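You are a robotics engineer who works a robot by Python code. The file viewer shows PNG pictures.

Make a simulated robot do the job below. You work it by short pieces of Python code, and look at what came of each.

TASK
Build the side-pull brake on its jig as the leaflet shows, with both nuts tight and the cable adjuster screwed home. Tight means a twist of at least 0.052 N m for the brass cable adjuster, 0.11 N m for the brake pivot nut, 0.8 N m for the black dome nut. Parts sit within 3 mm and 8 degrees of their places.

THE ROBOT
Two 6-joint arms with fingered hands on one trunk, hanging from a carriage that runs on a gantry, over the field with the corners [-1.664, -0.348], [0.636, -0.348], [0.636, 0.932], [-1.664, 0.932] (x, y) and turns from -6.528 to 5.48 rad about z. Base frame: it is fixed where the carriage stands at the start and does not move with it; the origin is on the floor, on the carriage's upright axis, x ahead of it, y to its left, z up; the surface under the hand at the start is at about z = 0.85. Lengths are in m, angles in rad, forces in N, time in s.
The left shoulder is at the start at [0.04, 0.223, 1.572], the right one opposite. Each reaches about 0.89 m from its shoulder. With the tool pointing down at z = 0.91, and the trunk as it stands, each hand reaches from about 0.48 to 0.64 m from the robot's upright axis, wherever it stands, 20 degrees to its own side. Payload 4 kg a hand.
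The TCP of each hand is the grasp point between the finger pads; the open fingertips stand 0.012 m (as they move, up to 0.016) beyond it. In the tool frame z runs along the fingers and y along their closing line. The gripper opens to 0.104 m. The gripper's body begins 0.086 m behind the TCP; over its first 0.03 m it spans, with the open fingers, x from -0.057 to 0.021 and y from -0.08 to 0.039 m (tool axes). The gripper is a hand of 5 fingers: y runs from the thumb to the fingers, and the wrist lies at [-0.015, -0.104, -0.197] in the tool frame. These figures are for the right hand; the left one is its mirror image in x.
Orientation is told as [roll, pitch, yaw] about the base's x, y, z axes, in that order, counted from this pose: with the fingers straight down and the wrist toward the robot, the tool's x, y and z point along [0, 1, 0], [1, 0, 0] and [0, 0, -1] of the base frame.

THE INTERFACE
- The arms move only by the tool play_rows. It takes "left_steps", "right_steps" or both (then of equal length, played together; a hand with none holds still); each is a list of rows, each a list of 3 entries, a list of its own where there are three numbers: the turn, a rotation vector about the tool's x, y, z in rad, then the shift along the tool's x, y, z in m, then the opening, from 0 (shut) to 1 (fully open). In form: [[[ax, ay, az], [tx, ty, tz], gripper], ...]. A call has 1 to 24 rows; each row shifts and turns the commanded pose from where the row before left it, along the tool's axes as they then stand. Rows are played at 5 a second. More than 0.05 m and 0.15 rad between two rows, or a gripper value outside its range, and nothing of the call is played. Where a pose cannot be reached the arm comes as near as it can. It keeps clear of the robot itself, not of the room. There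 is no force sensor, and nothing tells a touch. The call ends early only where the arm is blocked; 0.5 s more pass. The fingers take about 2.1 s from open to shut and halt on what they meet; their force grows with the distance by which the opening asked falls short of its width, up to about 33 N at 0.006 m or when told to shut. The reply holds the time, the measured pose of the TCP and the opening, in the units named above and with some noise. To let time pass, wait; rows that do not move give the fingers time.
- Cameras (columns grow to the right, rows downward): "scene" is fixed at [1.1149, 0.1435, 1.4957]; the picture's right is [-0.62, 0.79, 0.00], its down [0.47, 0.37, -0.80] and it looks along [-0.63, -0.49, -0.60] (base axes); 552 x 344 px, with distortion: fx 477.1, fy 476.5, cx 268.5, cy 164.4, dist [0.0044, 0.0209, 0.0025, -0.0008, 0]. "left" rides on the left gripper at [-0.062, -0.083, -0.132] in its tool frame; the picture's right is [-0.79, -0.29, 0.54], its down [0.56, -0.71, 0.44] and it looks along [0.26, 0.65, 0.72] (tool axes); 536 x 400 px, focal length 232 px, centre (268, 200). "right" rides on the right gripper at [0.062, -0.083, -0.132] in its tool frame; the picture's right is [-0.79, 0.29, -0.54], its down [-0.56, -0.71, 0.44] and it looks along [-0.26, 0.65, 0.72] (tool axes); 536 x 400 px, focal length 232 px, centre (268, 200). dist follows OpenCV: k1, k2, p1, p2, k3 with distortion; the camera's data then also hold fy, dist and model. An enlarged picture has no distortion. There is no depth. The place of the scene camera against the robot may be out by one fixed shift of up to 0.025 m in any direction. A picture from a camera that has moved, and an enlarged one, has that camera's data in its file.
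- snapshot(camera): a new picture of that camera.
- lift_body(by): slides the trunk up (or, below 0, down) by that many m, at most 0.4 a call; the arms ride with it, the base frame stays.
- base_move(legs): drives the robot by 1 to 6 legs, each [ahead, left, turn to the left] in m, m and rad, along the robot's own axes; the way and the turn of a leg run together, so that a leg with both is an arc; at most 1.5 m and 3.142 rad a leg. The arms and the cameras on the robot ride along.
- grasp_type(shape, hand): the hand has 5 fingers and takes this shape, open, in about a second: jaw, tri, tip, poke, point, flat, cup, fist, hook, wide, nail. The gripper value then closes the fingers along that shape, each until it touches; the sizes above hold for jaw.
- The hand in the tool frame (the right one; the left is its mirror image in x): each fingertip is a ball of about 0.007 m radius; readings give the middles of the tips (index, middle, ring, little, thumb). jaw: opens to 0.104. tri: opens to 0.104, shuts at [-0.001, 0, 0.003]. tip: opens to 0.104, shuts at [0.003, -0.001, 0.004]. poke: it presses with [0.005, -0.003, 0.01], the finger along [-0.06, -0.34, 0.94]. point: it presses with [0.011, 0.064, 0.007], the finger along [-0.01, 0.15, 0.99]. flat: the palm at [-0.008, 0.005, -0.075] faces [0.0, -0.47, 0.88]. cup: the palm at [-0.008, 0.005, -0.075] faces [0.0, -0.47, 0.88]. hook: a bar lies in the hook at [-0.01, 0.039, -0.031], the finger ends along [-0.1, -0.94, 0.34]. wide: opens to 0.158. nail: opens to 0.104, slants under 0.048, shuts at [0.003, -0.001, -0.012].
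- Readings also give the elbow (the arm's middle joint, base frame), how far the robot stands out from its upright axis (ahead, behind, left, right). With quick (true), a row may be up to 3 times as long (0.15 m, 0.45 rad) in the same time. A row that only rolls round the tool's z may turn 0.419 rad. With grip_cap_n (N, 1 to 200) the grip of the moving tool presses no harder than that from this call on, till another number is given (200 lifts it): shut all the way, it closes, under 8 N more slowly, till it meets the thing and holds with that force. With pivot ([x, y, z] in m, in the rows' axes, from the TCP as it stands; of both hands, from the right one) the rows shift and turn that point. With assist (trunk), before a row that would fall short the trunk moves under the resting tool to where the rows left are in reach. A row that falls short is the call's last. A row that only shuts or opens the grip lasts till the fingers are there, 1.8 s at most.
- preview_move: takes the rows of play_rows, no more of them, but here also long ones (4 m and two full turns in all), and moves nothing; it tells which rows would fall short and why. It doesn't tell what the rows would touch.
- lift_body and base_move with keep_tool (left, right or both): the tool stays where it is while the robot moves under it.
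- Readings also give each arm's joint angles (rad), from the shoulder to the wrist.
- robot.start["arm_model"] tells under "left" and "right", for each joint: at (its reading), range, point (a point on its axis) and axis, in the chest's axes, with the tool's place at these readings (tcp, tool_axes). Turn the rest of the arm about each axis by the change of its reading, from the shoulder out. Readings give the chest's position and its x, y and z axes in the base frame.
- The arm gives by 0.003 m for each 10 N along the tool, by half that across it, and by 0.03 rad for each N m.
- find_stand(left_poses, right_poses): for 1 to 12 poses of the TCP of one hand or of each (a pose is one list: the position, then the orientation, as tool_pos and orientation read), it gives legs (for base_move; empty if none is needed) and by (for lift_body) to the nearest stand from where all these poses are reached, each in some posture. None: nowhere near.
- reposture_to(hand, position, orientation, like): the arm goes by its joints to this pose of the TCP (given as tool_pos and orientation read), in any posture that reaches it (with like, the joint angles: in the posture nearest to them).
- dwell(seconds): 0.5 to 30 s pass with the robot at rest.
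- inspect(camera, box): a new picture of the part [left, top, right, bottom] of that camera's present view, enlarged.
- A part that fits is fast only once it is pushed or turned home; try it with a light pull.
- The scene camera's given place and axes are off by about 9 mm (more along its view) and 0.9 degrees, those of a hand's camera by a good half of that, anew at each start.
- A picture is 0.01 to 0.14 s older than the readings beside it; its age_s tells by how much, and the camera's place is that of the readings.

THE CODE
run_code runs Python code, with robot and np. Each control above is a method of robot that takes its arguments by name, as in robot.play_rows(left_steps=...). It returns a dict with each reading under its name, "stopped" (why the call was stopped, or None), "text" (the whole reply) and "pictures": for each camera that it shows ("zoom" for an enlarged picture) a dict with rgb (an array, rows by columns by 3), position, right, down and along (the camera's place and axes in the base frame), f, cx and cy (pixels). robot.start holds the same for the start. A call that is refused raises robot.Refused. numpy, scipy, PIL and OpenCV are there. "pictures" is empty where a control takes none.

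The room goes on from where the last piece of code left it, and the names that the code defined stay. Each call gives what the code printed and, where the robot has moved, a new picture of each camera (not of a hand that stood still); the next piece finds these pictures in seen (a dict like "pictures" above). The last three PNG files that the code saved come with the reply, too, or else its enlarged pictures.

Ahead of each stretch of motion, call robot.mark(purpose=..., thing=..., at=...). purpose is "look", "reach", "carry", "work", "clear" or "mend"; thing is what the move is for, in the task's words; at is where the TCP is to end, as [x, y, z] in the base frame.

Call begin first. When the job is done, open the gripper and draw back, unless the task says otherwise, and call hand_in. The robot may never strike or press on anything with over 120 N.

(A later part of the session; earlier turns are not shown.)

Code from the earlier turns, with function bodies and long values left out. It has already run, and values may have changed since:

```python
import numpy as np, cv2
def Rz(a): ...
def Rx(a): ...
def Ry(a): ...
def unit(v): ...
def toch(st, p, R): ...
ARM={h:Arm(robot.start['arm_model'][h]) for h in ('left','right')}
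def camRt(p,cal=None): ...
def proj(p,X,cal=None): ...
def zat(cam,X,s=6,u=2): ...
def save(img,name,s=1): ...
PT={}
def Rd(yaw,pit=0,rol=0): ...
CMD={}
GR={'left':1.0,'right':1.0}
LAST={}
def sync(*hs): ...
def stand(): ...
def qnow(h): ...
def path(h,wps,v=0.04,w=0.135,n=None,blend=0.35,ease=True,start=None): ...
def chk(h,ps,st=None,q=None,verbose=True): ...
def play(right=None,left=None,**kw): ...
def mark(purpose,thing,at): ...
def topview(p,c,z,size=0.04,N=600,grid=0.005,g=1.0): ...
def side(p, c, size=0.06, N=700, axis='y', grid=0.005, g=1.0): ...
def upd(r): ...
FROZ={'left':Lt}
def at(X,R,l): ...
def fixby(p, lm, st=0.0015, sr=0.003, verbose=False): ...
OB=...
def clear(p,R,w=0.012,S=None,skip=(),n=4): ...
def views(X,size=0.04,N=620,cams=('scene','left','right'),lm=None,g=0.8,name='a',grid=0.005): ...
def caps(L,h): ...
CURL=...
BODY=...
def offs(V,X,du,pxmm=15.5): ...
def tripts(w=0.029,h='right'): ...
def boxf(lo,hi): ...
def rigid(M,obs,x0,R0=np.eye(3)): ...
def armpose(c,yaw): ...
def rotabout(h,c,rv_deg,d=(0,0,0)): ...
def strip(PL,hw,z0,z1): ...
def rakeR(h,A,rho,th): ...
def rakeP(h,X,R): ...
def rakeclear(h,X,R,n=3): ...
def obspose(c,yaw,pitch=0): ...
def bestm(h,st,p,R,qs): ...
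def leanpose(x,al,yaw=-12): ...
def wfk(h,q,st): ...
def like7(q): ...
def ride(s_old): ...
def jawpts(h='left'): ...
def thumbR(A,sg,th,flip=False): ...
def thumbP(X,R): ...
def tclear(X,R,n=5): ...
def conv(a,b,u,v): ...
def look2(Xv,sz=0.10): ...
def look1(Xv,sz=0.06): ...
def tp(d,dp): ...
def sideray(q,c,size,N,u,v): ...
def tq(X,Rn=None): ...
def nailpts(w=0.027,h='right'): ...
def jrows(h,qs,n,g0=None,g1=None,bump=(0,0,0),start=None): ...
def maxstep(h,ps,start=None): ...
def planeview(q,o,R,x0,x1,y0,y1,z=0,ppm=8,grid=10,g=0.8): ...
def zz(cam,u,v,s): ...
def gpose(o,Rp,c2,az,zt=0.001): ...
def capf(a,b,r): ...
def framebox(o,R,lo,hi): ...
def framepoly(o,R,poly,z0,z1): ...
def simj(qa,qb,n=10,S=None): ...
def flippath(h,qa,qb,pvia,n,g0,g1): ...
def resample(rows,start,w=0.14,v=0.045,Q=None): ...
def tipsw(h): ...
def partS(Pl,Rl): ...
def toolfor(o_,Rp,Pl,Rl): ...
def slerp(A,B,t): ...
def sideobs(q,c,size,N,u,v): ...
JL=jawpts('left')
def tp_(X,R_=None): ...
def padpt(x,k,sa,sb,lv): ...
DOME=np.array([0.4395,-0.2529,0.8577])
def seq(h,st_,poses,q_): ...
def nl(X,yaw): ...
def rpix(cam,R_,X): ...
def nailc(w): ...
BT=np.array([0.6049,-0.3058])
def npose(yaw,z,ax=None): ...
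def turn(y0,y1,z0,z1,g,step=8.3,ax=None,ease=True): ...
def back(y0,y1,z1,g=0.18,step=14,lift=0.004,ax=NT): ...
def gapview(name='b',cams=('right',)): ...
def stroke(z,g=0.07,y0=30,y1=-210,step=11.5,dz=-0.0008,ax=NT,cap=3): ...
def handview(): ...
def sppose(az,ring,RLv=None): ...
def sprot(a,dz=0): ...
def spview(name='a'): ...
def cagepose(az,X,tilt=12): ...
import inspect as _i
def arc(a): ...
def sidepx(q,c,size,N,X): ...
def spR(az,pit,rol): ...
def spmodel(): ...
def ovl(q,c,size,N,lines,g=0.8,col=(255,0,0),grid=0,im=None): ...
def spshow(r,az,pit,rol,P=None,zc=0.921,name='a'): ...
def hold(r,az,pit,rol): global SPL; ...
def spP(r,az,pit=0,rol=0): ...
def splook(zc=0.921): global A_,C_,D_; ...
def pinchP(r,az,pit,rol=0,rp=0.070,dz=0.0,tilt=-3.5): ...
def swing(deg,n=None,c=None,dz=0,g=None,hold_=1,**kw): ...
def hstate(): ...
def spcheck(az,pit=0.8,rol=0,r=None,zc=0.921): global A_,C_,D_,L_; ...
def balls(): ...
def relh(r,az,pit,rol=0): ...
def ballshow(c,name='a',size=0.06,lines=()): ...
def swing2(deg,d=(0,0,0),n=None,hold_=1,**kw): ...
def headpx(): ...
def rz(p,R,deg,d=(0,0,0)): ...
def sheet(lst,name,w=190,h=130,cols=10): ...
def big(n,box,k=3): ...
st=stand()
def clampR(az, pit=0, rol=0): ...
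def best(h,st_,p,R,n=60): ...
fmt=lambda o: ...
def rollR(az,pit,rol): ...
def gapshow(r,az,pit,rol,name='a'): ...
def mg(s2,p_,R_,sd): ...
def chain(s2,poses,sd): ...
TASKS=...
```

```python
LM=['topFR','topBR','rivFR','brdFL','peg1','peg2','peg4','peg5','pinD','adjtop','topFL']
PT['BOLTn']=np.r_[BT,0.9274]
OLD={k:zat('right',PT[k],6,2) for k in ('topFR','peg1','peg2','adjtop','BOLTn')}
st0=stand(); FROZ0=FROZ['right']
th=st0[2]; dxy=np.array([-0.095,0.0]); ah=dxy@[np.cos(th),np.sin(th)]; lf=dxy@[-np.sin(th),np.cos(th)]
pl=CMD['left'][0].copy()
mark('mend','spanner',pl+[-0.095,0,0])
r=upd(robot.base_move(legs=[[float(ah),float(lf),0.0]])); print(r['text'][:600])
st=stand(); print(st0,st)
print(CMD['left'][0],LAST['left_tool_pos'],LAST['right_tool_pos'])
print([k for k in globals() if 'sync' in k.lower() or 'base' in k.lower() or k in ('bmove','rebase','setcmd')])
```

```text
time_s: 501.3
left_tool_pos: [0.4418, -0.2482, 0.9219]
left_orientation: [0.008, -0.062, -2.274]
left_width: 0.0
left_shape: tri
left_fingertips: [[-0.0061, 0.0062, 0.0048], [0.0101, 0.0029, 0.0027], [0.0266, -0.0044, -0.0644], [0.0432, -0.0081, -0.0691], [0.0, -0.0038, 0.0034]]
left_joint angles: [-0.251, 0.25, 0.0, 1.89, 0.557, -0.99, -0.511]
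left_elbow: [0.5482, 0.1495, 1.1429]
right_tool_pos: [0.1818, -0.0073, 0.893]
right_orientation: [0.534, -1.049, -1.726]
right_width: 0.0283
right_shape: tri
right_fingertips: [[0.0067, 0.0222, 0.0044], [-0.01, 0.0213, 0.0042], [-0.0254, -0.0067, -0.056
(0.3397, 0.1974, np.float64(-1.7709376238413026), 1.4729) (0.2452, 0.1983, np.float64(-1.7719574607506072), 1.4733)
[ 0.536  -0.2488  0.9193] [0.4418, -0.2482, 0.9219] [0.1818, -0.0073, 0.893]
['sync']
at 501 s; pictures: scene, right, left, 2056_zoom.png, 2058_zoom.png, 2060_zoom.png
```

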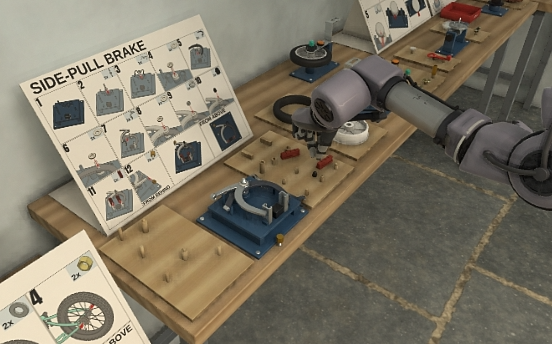

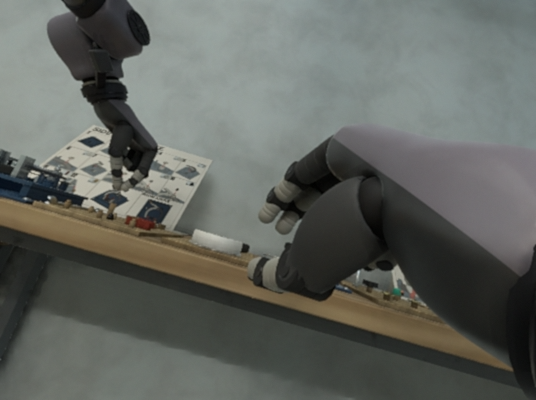

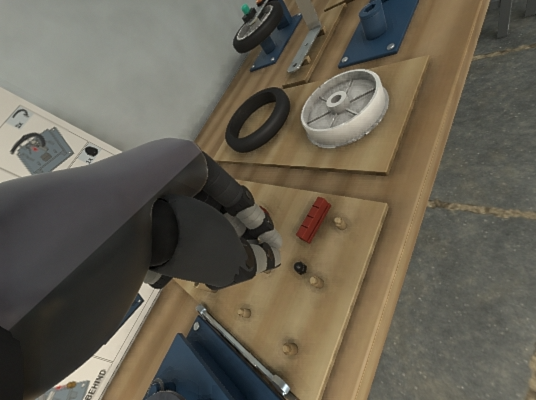

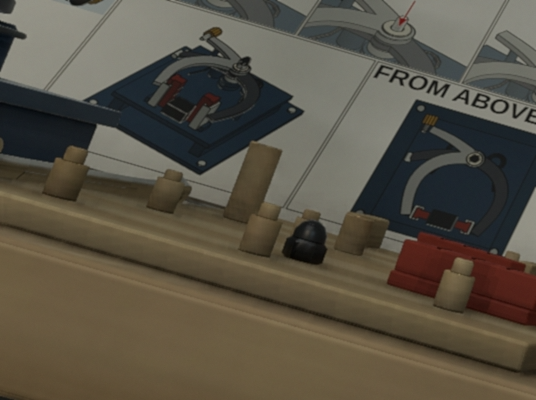

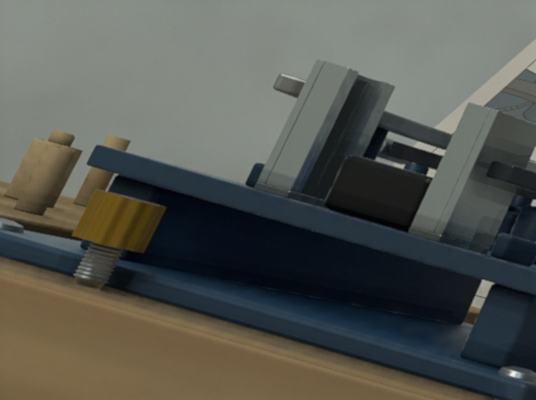

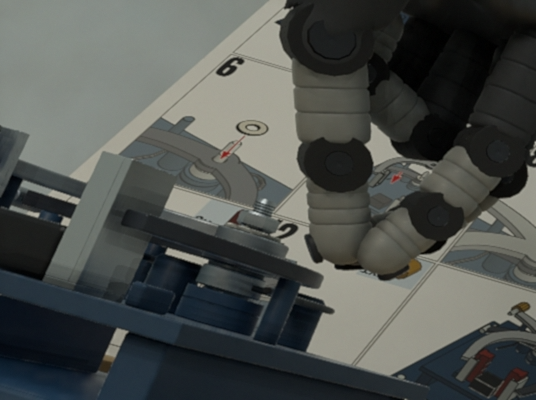

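```python
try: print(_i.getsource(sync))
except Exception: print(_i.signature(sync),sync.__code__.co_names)
def shiftcmd(s0,s1):
    Q=Rz(s1[2]-s0[2])
    for h in CMD:
        p,R=CMD[h]; CMD[h]=(np.array([s1[0],s1[1],s1[3]])+Q@(p-np.array([s0[0],s0[1],s0[3]])),Q@R)
shiftcmd((*st0[:3],0),(*st[:3],0)); print(CMD['left'][0],CMD['right'][0])
FROZ.pop('right')
pr,Rr=CMD['right']; oc=pr+Rr@np.array([0.062,-0.083,-0.132]); print(oc)
for a in (10,15,20,25,30):
    Q=Rz(np.radians(a)); pp=(oc+Q@(pr-oc),Q@Rr)
    print(a,[(round(m,2),q_.round(2)) for m,q_ in seq('right',st,[pp],qnow('right'))],pp[0].round(3))
```

```text
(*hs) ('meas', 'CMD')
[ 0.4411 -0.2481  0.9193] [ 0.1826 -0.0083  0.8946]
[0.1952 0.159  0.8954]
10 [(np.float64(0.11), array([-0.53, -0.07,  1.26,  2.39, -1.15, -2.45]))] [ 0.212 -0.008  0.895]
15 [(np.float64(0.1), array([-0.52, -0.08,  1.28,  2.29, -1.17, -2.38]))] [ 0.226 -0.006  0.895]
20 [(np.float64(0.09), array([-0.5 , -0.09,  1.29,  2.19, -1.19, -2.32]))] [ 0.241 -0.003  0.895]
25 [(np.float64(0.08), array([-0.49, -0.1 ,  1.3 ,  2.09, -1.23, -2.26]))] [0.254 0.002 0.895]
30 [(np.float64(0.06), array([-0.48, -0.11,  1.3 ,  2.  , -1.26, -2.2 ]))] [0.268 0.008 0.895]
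at 501 s; pictures: none, as the robot has not moved
```

```python
rows=[]
for a in (4,10,16,20,20):
    Q=Rz(np.radians(a)); rows.append((oc+Q@(pr-oc),Q@Rr,GR['right']))
mark('look','brake pivot nut',rows[-1][0]); play(right=rows)
NEW={k:zat('right',PT[k],6,2) for k in ('topFR','peg1','peg2','adjtop','BOLTn')}
ims=[]
for k in ('BOLTn','adjtop','topFR','peg1','peg2'):
    ims.append(np.vstack([side(OLD[k],PT[k],0.03,380,'v',grid=0.005,g=0.7),side(NEW[k],PT[k],0.03,380,'v',grid=0.005,g=0.7)]))
save(np.hstack(ims),'a')
```

```text
right t=503.3 pos [ 0.2401 -0.0013  0.8953] rpy [ 30.4 -60.2 -78.9] w 0.0283 err mm [-0.4  1.2  0.6] deg [-0.21 -0.24 -0.1 ] q [-0.51 -0.09  1.29  2.19 -1.2  -2.32] zc 1.4733
at 503 s; pictures: scene, right, a.png
```

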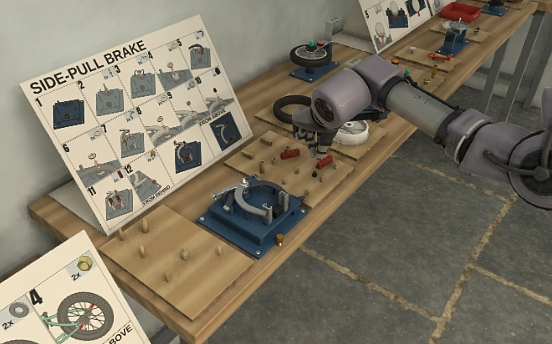

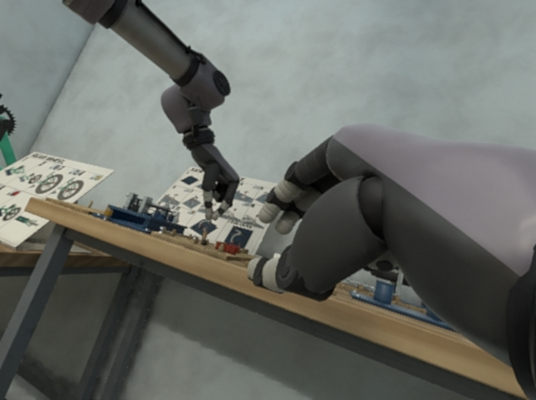

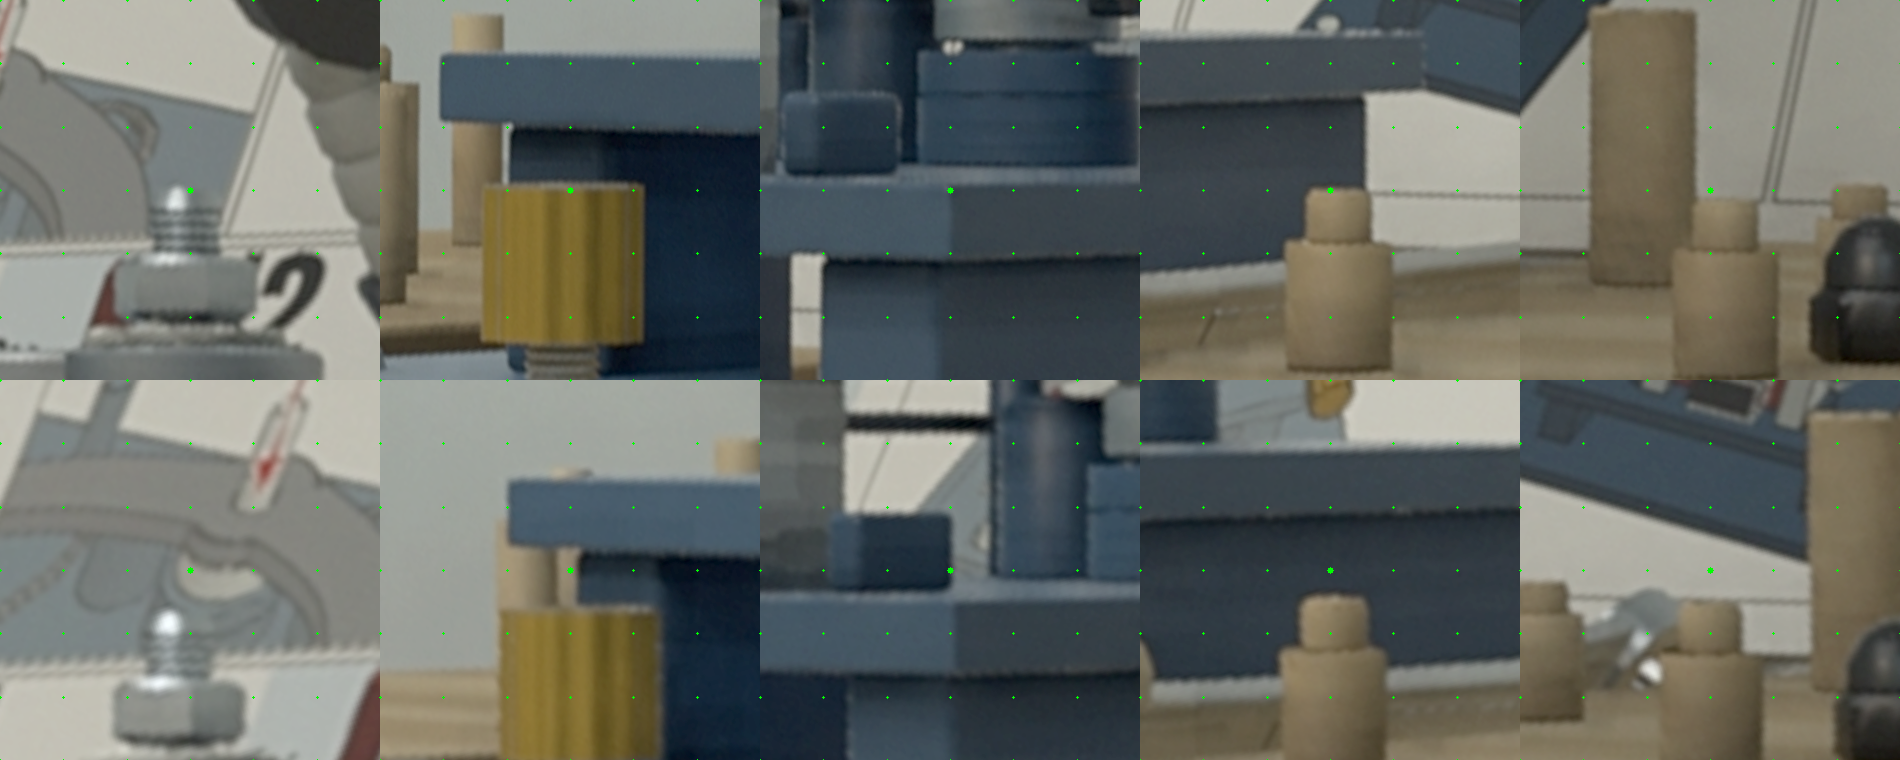

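```python
offs={'BOLTn':((-0.4,0.25),(-0.95,-3.15)),'adjtop':((-0.55,0.45),(0.85,-3.05)),'topFR':((0.2,0.55),(0.55,-2.45)),'peg1':((0.6,0.15),(0.25,-2.05)),'peg2':((1.25,-0.8),(0.0,-2.45))}
def offpt(q,c,d):
    e=unit(np.cross(np.array(c)-camRt(q)[1],[0,0,1])); return np.array(c)+e*d[0]*0.001+np.array([0,0,d[1]*0.001])
q0=NEW['BOLTn']; lm=[]
for k,(a,b) in offs.items():
    Xt=offpt(OLD[k],PT[k],(a[0]*0.5,a[1])); uv=proj(NEW[k],offpt(NEW[k],PT[k],b)); n=(uv-[NEW[k]['cx'],NEW[k]['cy']])/NEW[k]['f']
    uv=n*q0['f']+[q0['cx'],q0['cy']]; lm.append((uv[0],uv[1],Xt))
qf=fixby(q0,lm,st=0.003,sr=0.006,verbose=True)
FROZ['right']=qf
NEW={k:zat('right',PT[k],6,2) for k in ('topFR','peg1','peg2','adjtop','BOLTn')}
ims=[]
for k in ('BOLTn','adjtop','topFR','peg1','peg2'):
    ims.append(np.vstack([side(OLD[k],PT[k],0.03,380,'v',grid=0.005,g=0.7),side(NEW[k],PT[k],0.03,380,'v',grid=0.005,g=0.7)]))
save(np.hstack(ims),'a'); print(camRt(NEW['peg1'])[1])
Ll=zat('left',np.array([0.528,-0.29,0.86]),1.6,2)
save(np.hstack([topview(Ll,np.array([0.528,-0.27,0]),0.8577,0.22,1000,grid=0.01,g=0.7),topview(zat('scene',np.array([0.53,-0.2,0.85]),6,2),np.array([0.53,-0.2,0]),0.85,0.08,1000,grid=0.005,g=0.7)[:,:900]]),'b')
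```

```text
fix [ 0.0029 -0.0083 -0.0025 -0.0027  0.0051  0.0011] [ 0.2  0.1 -0.2 -0.  -0.1 -0.2 -0.   0.   0.1  0.1]
[0.192  0.1657 0.8927]
at 503 s; pictures: a.png, b.png
```

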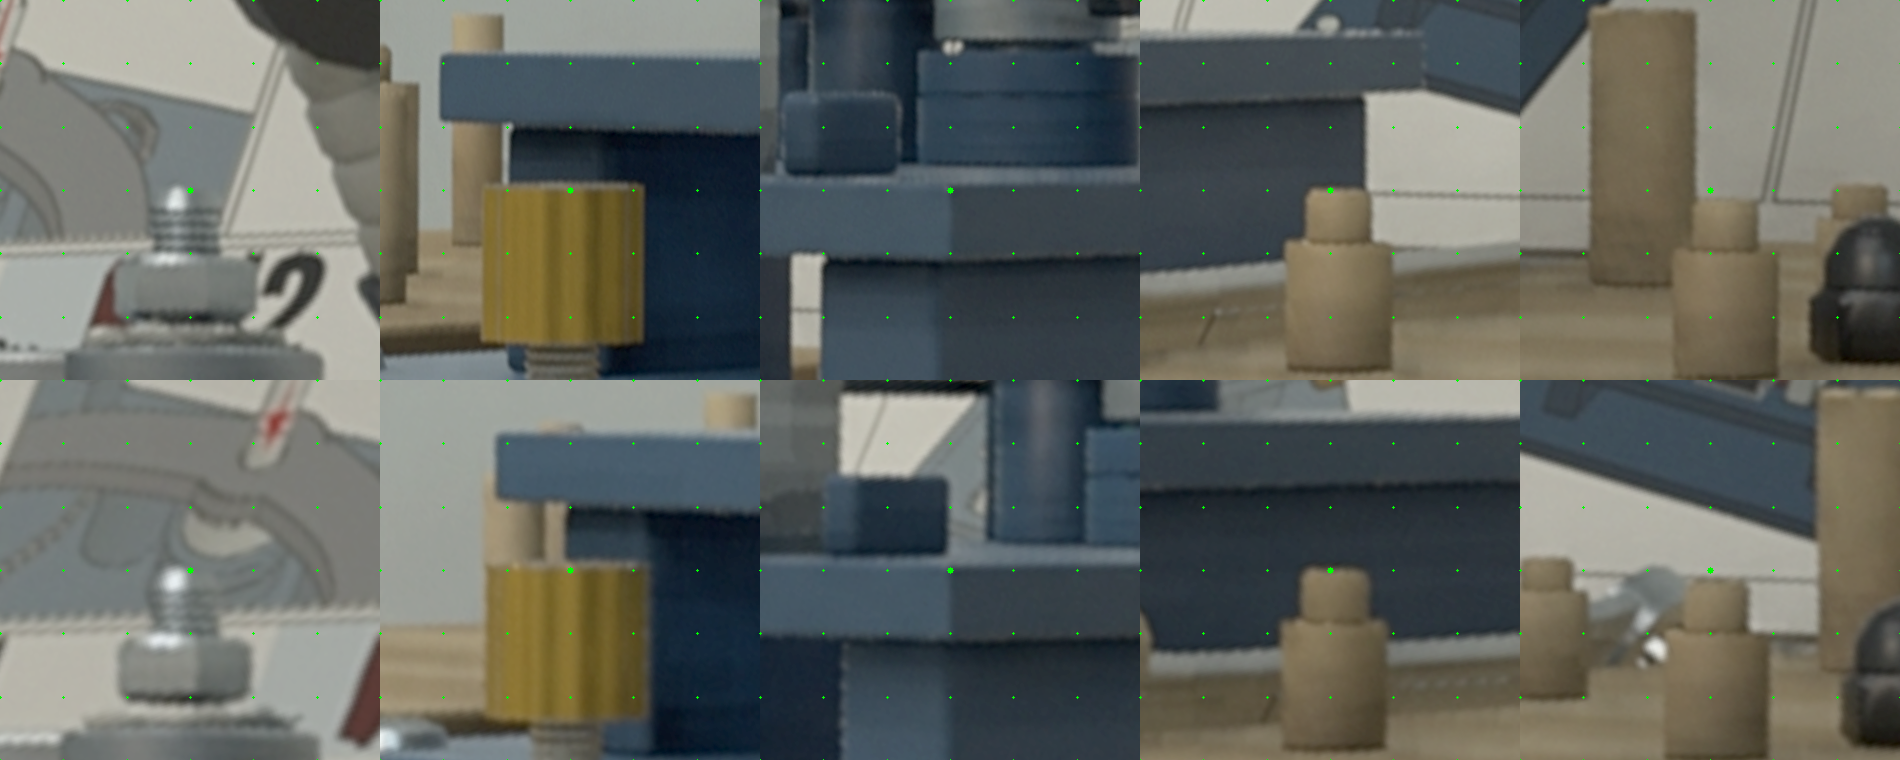

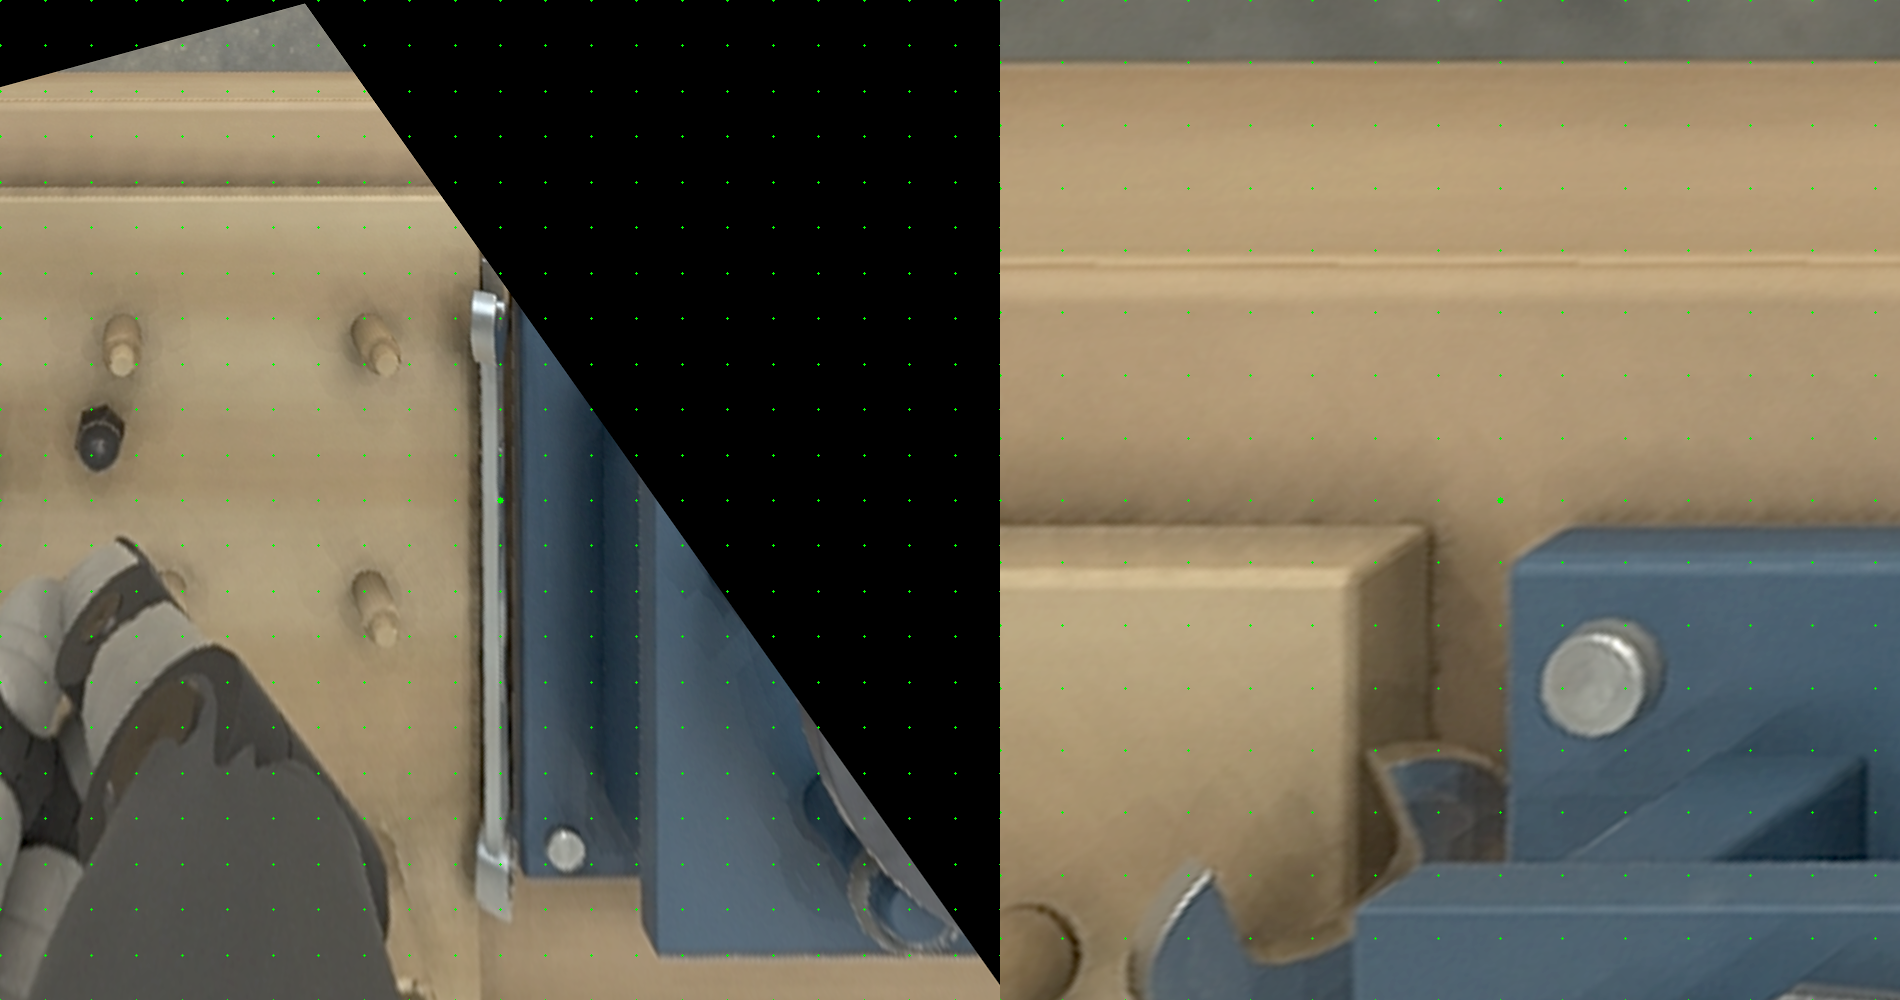

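```python
OB.pop('spanner',None)
OB['table']=boxf((-2,-0.9,0.82),(1.0,-0.182,0.85)) if len(_i.signature(boxf).parameters)==2 else OB['table']
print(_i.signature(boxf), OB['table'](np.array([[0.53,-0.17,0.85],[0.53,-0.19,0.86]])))
TO=np.vstack([JL[:39],caps(CURL[3:]+BODY,'left')])   # tri, fully open
MT=np.array([0.010,0.059,0.004])
for tl in (6,9,12):
    R_=Rd(0)@Rx(np.radians(tl)); print('tilt',tl)
    for y in (-0.372,-0.35,-0.325,-0.30,-0.281):
        p_=at(np.array([0.5272,y,0.8655]),R_,MT); print('  ',y,clear(p_,R_,S=TO,n=4))
    print(mg(st,p_,R_,[0,0.1,1.5,-0.7,-1.5,1.7]))
print(qnow('left'))
```

```text
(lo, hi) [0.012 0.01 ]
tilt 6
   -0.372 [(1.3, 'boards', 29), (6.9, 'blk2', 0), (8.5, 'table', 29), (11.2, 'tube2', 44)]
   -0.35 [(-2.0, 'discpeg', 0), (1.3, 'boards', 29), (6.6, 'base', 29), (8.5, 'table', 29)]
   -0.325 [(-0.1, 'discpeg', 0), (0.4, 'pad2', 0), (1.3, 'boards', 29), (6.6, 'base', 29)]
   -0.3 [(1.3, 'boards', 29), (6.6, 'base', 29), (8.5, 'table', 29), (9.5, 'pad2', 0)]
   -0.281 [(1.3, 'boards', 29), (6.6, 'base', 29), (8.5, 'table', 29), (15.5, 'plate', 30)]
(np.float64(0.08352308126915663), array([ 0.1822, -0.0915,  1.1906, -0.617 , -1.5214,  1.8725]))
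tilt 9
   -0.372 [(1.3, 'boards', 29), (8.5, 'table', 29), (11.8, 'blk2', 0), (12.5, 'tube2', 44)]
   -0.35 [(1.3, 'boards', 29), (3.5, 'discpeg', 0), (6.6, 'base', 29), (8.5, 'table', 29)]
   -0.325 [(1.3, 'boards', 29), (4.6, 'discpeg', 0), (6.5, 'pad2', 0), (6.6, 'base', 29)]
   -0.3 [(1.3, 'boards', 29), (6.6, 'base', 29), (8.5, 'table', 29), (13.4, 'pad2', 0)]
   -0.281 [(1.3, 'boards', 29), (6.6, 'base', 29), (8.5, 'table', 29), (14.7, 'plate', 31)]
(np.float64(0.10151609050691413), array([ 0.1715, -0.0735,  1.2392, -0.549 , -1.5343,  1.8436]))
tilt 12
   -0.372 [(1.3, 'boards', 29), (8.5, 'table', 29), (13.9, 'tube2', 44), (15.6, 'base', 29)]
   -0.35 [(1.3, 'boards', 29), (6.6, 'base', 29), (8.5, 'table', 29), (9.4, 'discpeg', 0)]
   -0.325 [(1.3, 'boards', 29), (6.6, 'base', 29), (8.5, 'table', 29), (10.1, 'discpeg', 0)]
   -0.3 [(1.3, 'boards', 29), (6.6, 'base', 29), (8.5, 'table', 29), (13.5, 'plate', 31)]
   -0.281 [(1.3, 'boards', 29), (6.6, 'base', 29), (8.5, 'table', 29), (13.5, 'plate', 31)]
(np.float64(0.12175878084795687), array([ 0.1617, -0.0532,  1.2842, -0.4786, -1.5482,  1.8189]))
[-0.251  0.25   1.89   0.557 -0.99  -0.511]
at 503 s; pictures: none, as the robot has not moved
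```

```python
RPU=Rd(0)@Rx(np.radians(12)); pA=at(np.array([0.5272,-0.372,0.8655]),RPU,MT)
p0,R0_=CMD['left']
rows=path('left',[(np.array([0.455,-0.31,0.945]),slerp(R0_,RPU,0.55),0.6),(pA+[0,0,0.035],RPU,1.0),(pA+[0,0,0.004],RPU,1.0)],v=0.03,w=0.14)
print(len(rows),min(clear(p_,R_,S=TO,n=1)[0] for p_,R_,g_ in rows[3:]),[clear(p_,R_,S=TO,n=1)[0] for p_,R_,g_ in rows[:4]],[round(r_[2],2) for r_ in rows]); chk('left',rows)
```

```text
19 (5.3, 'boards', 29) [(45.7, 'peg1', 0), (46.8, 'pad2', 29), (47.5, 'pad2', 29), (48.5, 'peg2', 0)] [np.float64(0.03), np.float64(0.1), np.float64(0.16), np.float64(0.23), np.float64(0.3), np.float64(0.36), np.float64(0.43), np.float64(0.49), np.float64(0.55), np.float64(0.61), np.float64(0.67), np.float64(0.73), np.float64(0.78), np.float64(0.83), np.float64(0.89), np.float64(0.94), np.float64(0.99), np.float64(1.0), np.float64(1.0)]
left rows 19 maxerr 0.0000 margin 0.13 maxdq 0.15 min|q6| 0.97 qend [ 0.47 -0.01  0.86 -0.44 -1.43  1.86]
at 503 s; pictures: none, as the robot has not moved
```

```python
mark('mend','spanner',rows[-1][0]); play(left=rows+[rows[-1]],grip_cap_n=200)
print(tipsw('left').round(4))
Xv=np.array([0.528,-0.36,0.865])
P=views(Xv,size=0.06,N=640,cams=('scene','left','right'))
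```

```text
left t=507.7 pos [ 0.4722 -0.3809  0.8869] rpy [-0.1 12.1  0. ] w 0.0973 err mm [1.9 1.1 1.2] deg [-0.11  0.14  0.03] q [ 0.46 -0.01  0.88 -0.44 -1.44  1.86] zc 1.4733
[[ 0.5252 -0.3917  0.8712]
 [ 0.5279 -0.371   0.8709]
 [ 0.4769 -0.3546  0.9426]
 [ 0.4755 -0.3387  0.9485]
 [ 0.4136 -0.3815  0.8977]]
at 511 s; pictures: scene, left, a.png
```

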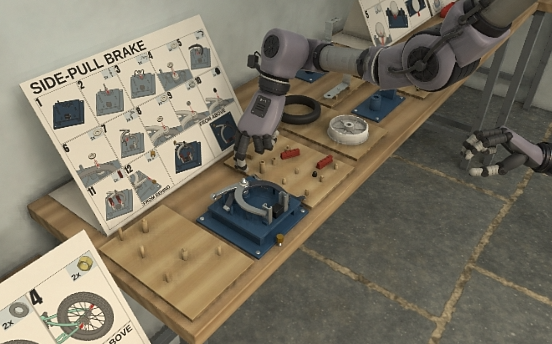

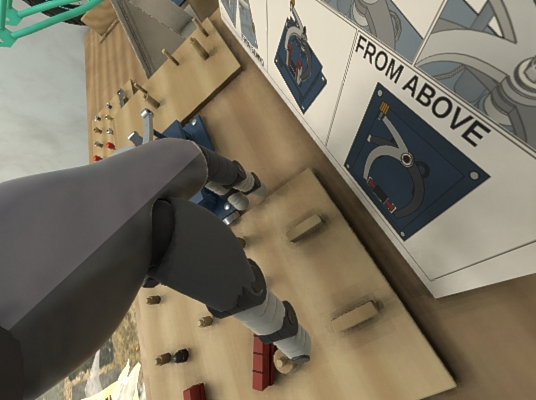

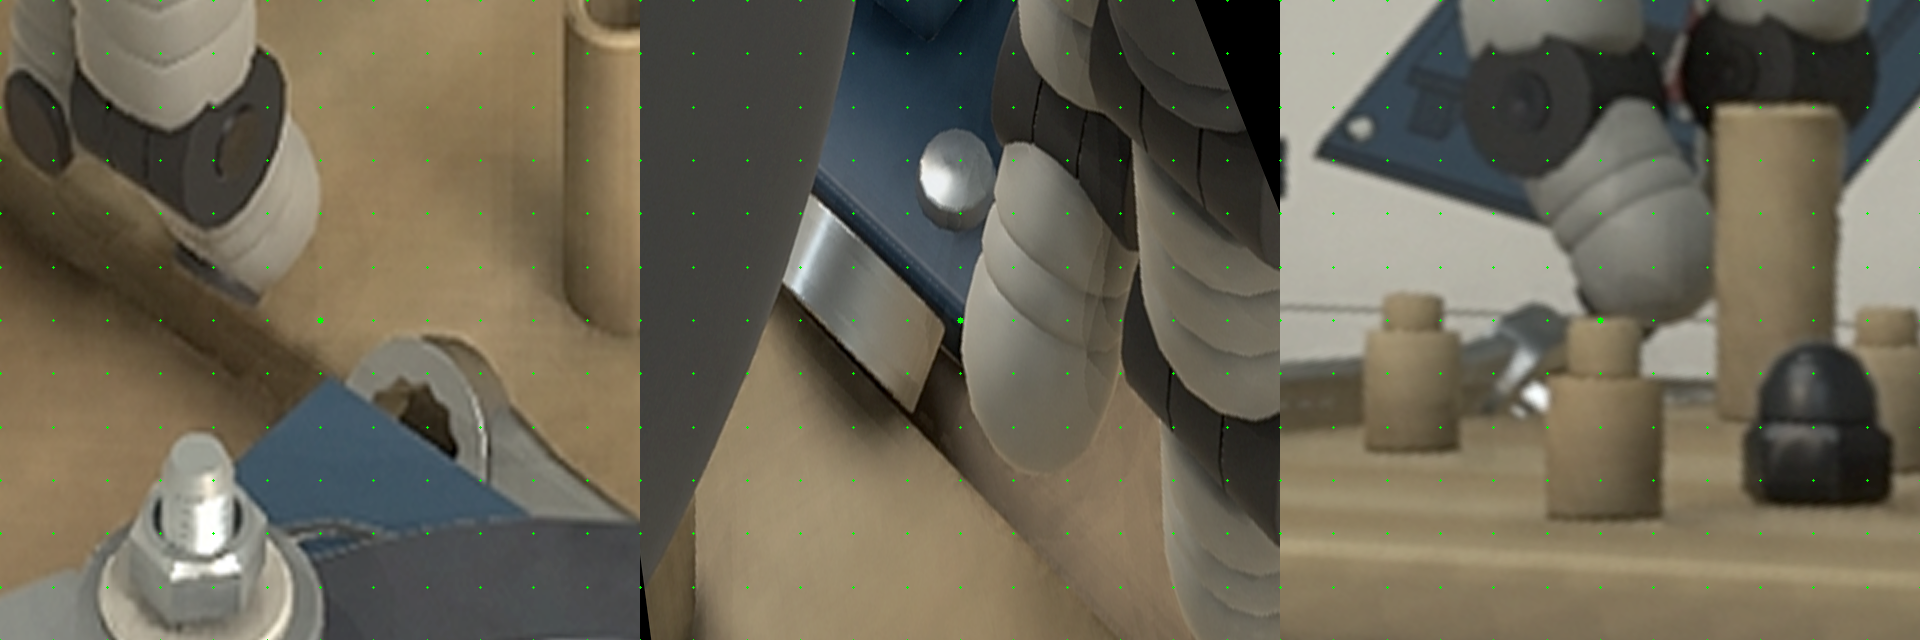

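```python
p,R=CMD['left']; pB=p+[-0.0005,0,-0.0052]
rows=[(p+[-0.0003,0.001,-0.003],R,1.0),(pB+[0,0.003,0],R,1.0)]+[(pB+[0,y,0],R,1.0) for y in (0.007,0.012,0.019,0.027,0.035,0.042,0.047,0.047)]
mark('mend','spanner',rows[-1][0]); play(left=rows)
print(tipsw('left').round(4))
gapshow((0.5275,-0.3485+0.040,0.8588),90,-0.7,57,'b')
P=views(np.array([0.528,-0.315,0.865]),size=0.06,N=640,cams=('scene','left','right'))
```

```text
left t=513.8 pos [ 0.4724 -0.3354  0.8832] rpy [-0.2 12.1 -0. ] w 0.0977 err mm [ 2.6 -0.4  2.7] deg [-0.17  0.08 -0.01] q [ 0.3  -0.02  1.11 -0.45 -1.51  1.83] zc 1.4733
[[ 0.528  -0.3469  0.869 ]
 [ 0.529  -0.3261  0.867 ]
 [ 0.4771 -0.3091  0.939 ]
 [ 0.4758 -0.2932  0.9449]
 [ 0.4134 -0.3354  0.894 ]]
at 521 s; pictures: scene, left, b.png, a.png
```

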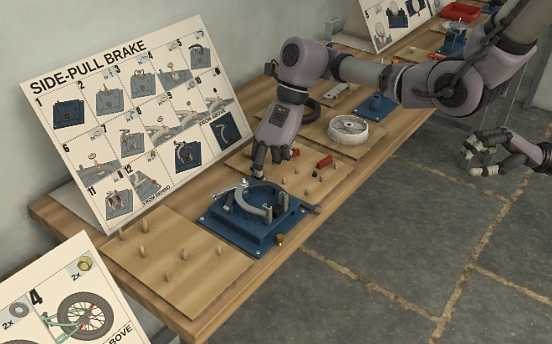

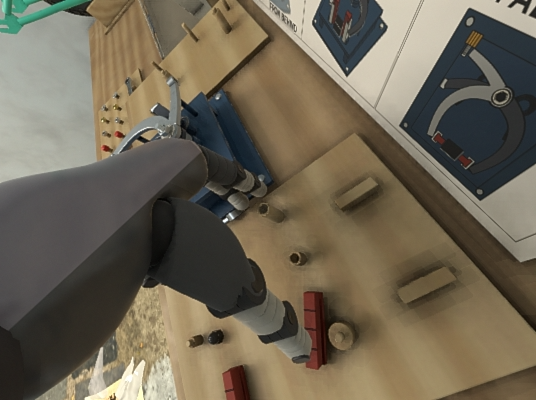

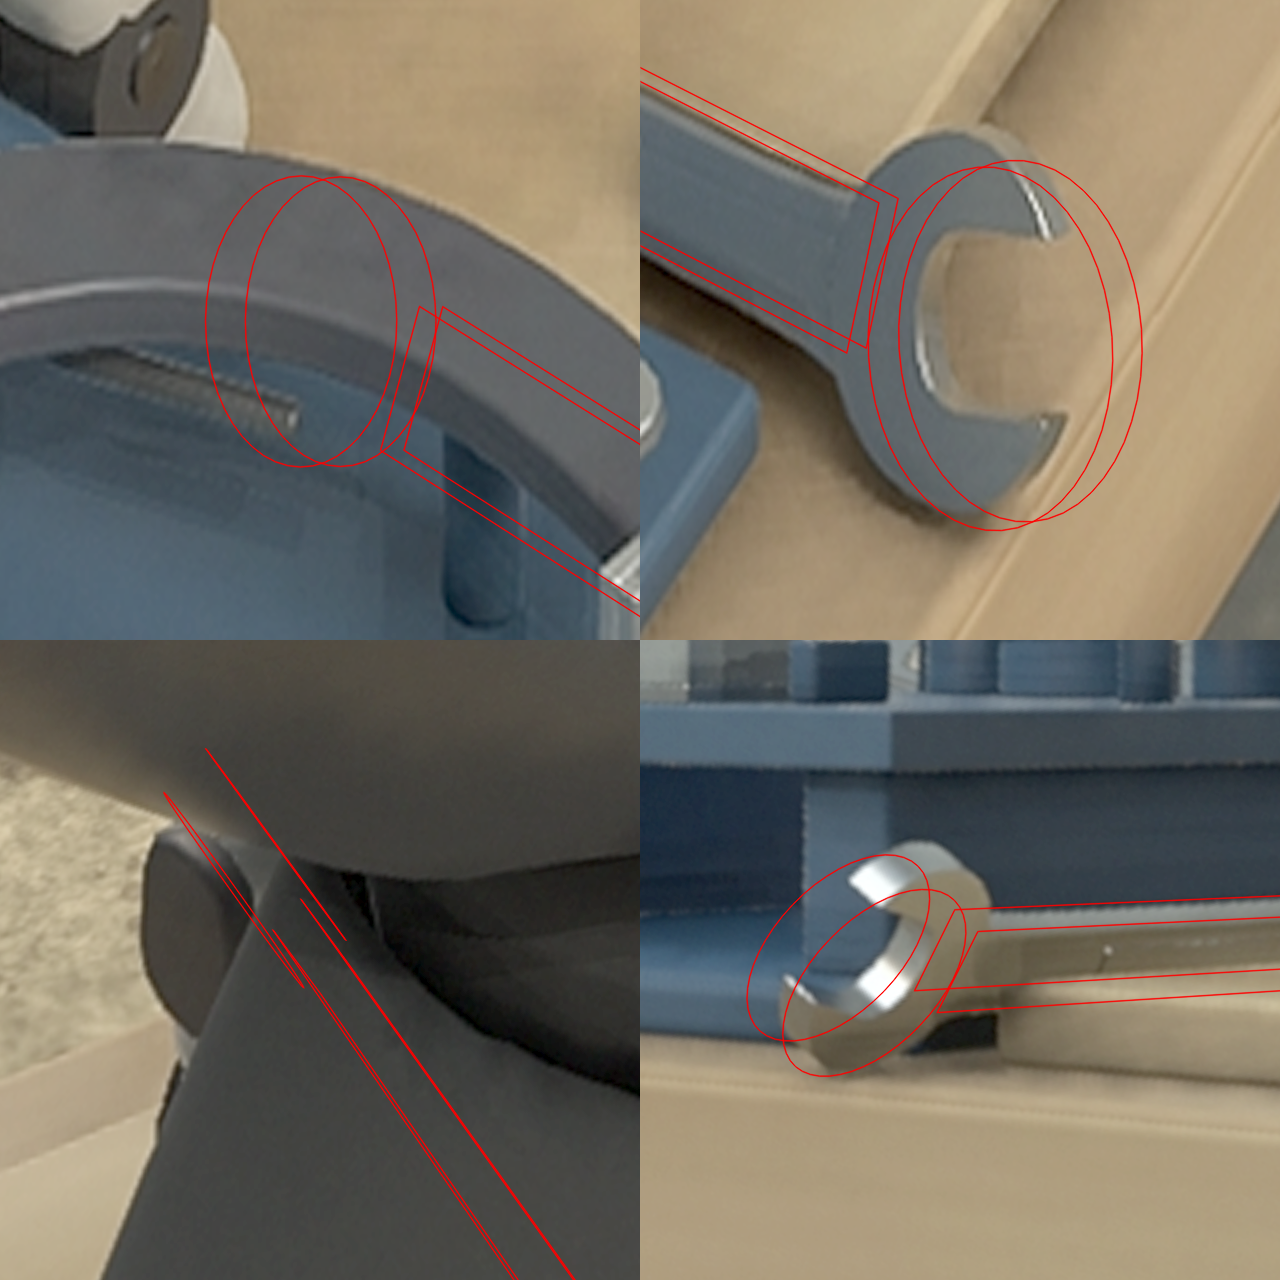

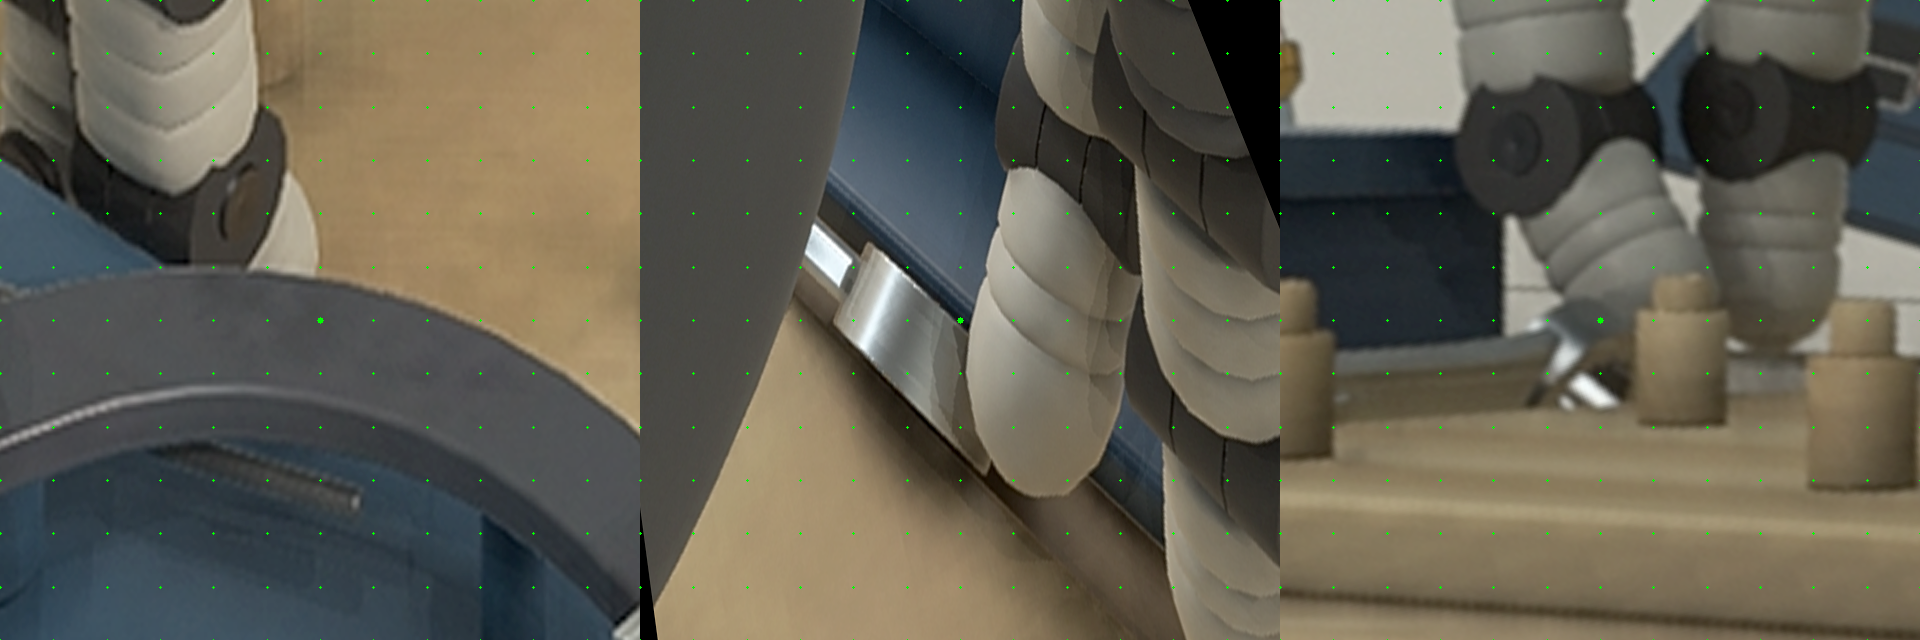

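```python
p,R=CMD['left']; p=p+[-0.001,0,-0.0005]
rows=[(p+[0,y,0],R,1.0) for y in (0.004,0.009,0.015,0.021,0.027,0.033,0.038,0.0415,0.0415)]
mark('mend','spanner',rows[-1][0]); play(left=rows)
print(tipsw('left').round(4))
def frontshow(r,az,pit,rol,name='a',extra=(),cams=('scene','right'),rc=0.10,size=0.08):
    Rm=spR(az,pit,rol); t=np.linspace(0,2*np.pi,49)
    L=spmodel()+[np.c_[124+11.2*np.cos(t),11.2*np.sin(t),z+0*t]*0.001 for z in (-2.75,2.75)]
    L=[np.array(r)+l@Rm.T for l in L]; X_=np.array(r)+Rm[:,0]*rc; ims=[]
    for cam in cams:
        q_=zat(cam,X_,6 if cam!='left' else 2.5,2); o=camRt(q_)[1]; L2=[]
        for x,r_ in zip(extra,(0.0068,0.0068,0.0075)):
            d=unit(x-o); a=unit(np.cross(d,[0,0,1.])); b=np.cross(d,a); tt=t[:,None]; L2.append(x+r_*(np.cos(tt)*a+np.sin(tt)*b))
        im=ovl(q_,X_,size,1900//len(cams),L,g=0.65); ims.append(ovl(q_,X_,size,1900//len(cams),L2,im=im,col=(0,255,0)))
    save(np.hstack(ims),name)
frontshow((0.5282,-0.270,0.8588),90,2.3,53)
```

```text
left t=523.8 pos [ 0.4721 -0.2924  0.8826] rpy [-0.2 12.1 -0.1] w 0.0977 err mm [3.3 1.1 2.6] deg [-0.18  0.1  -0.02] q [ 0.16 -0.05  1.29 -0.48 -1.55  1.82] zc 1.4733
[[ 0.5276 -0.3039  0.8684]
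 [ 0.5287 -0.2831  0.8663]
 [ 0.4768 -0.2661  0.9384]
 [ 0.4754 -0.2502  0.9442]
 [ 0.4131 -0.2924  0.8934]]
at 526 s; pictures: scene, left, a.png
```

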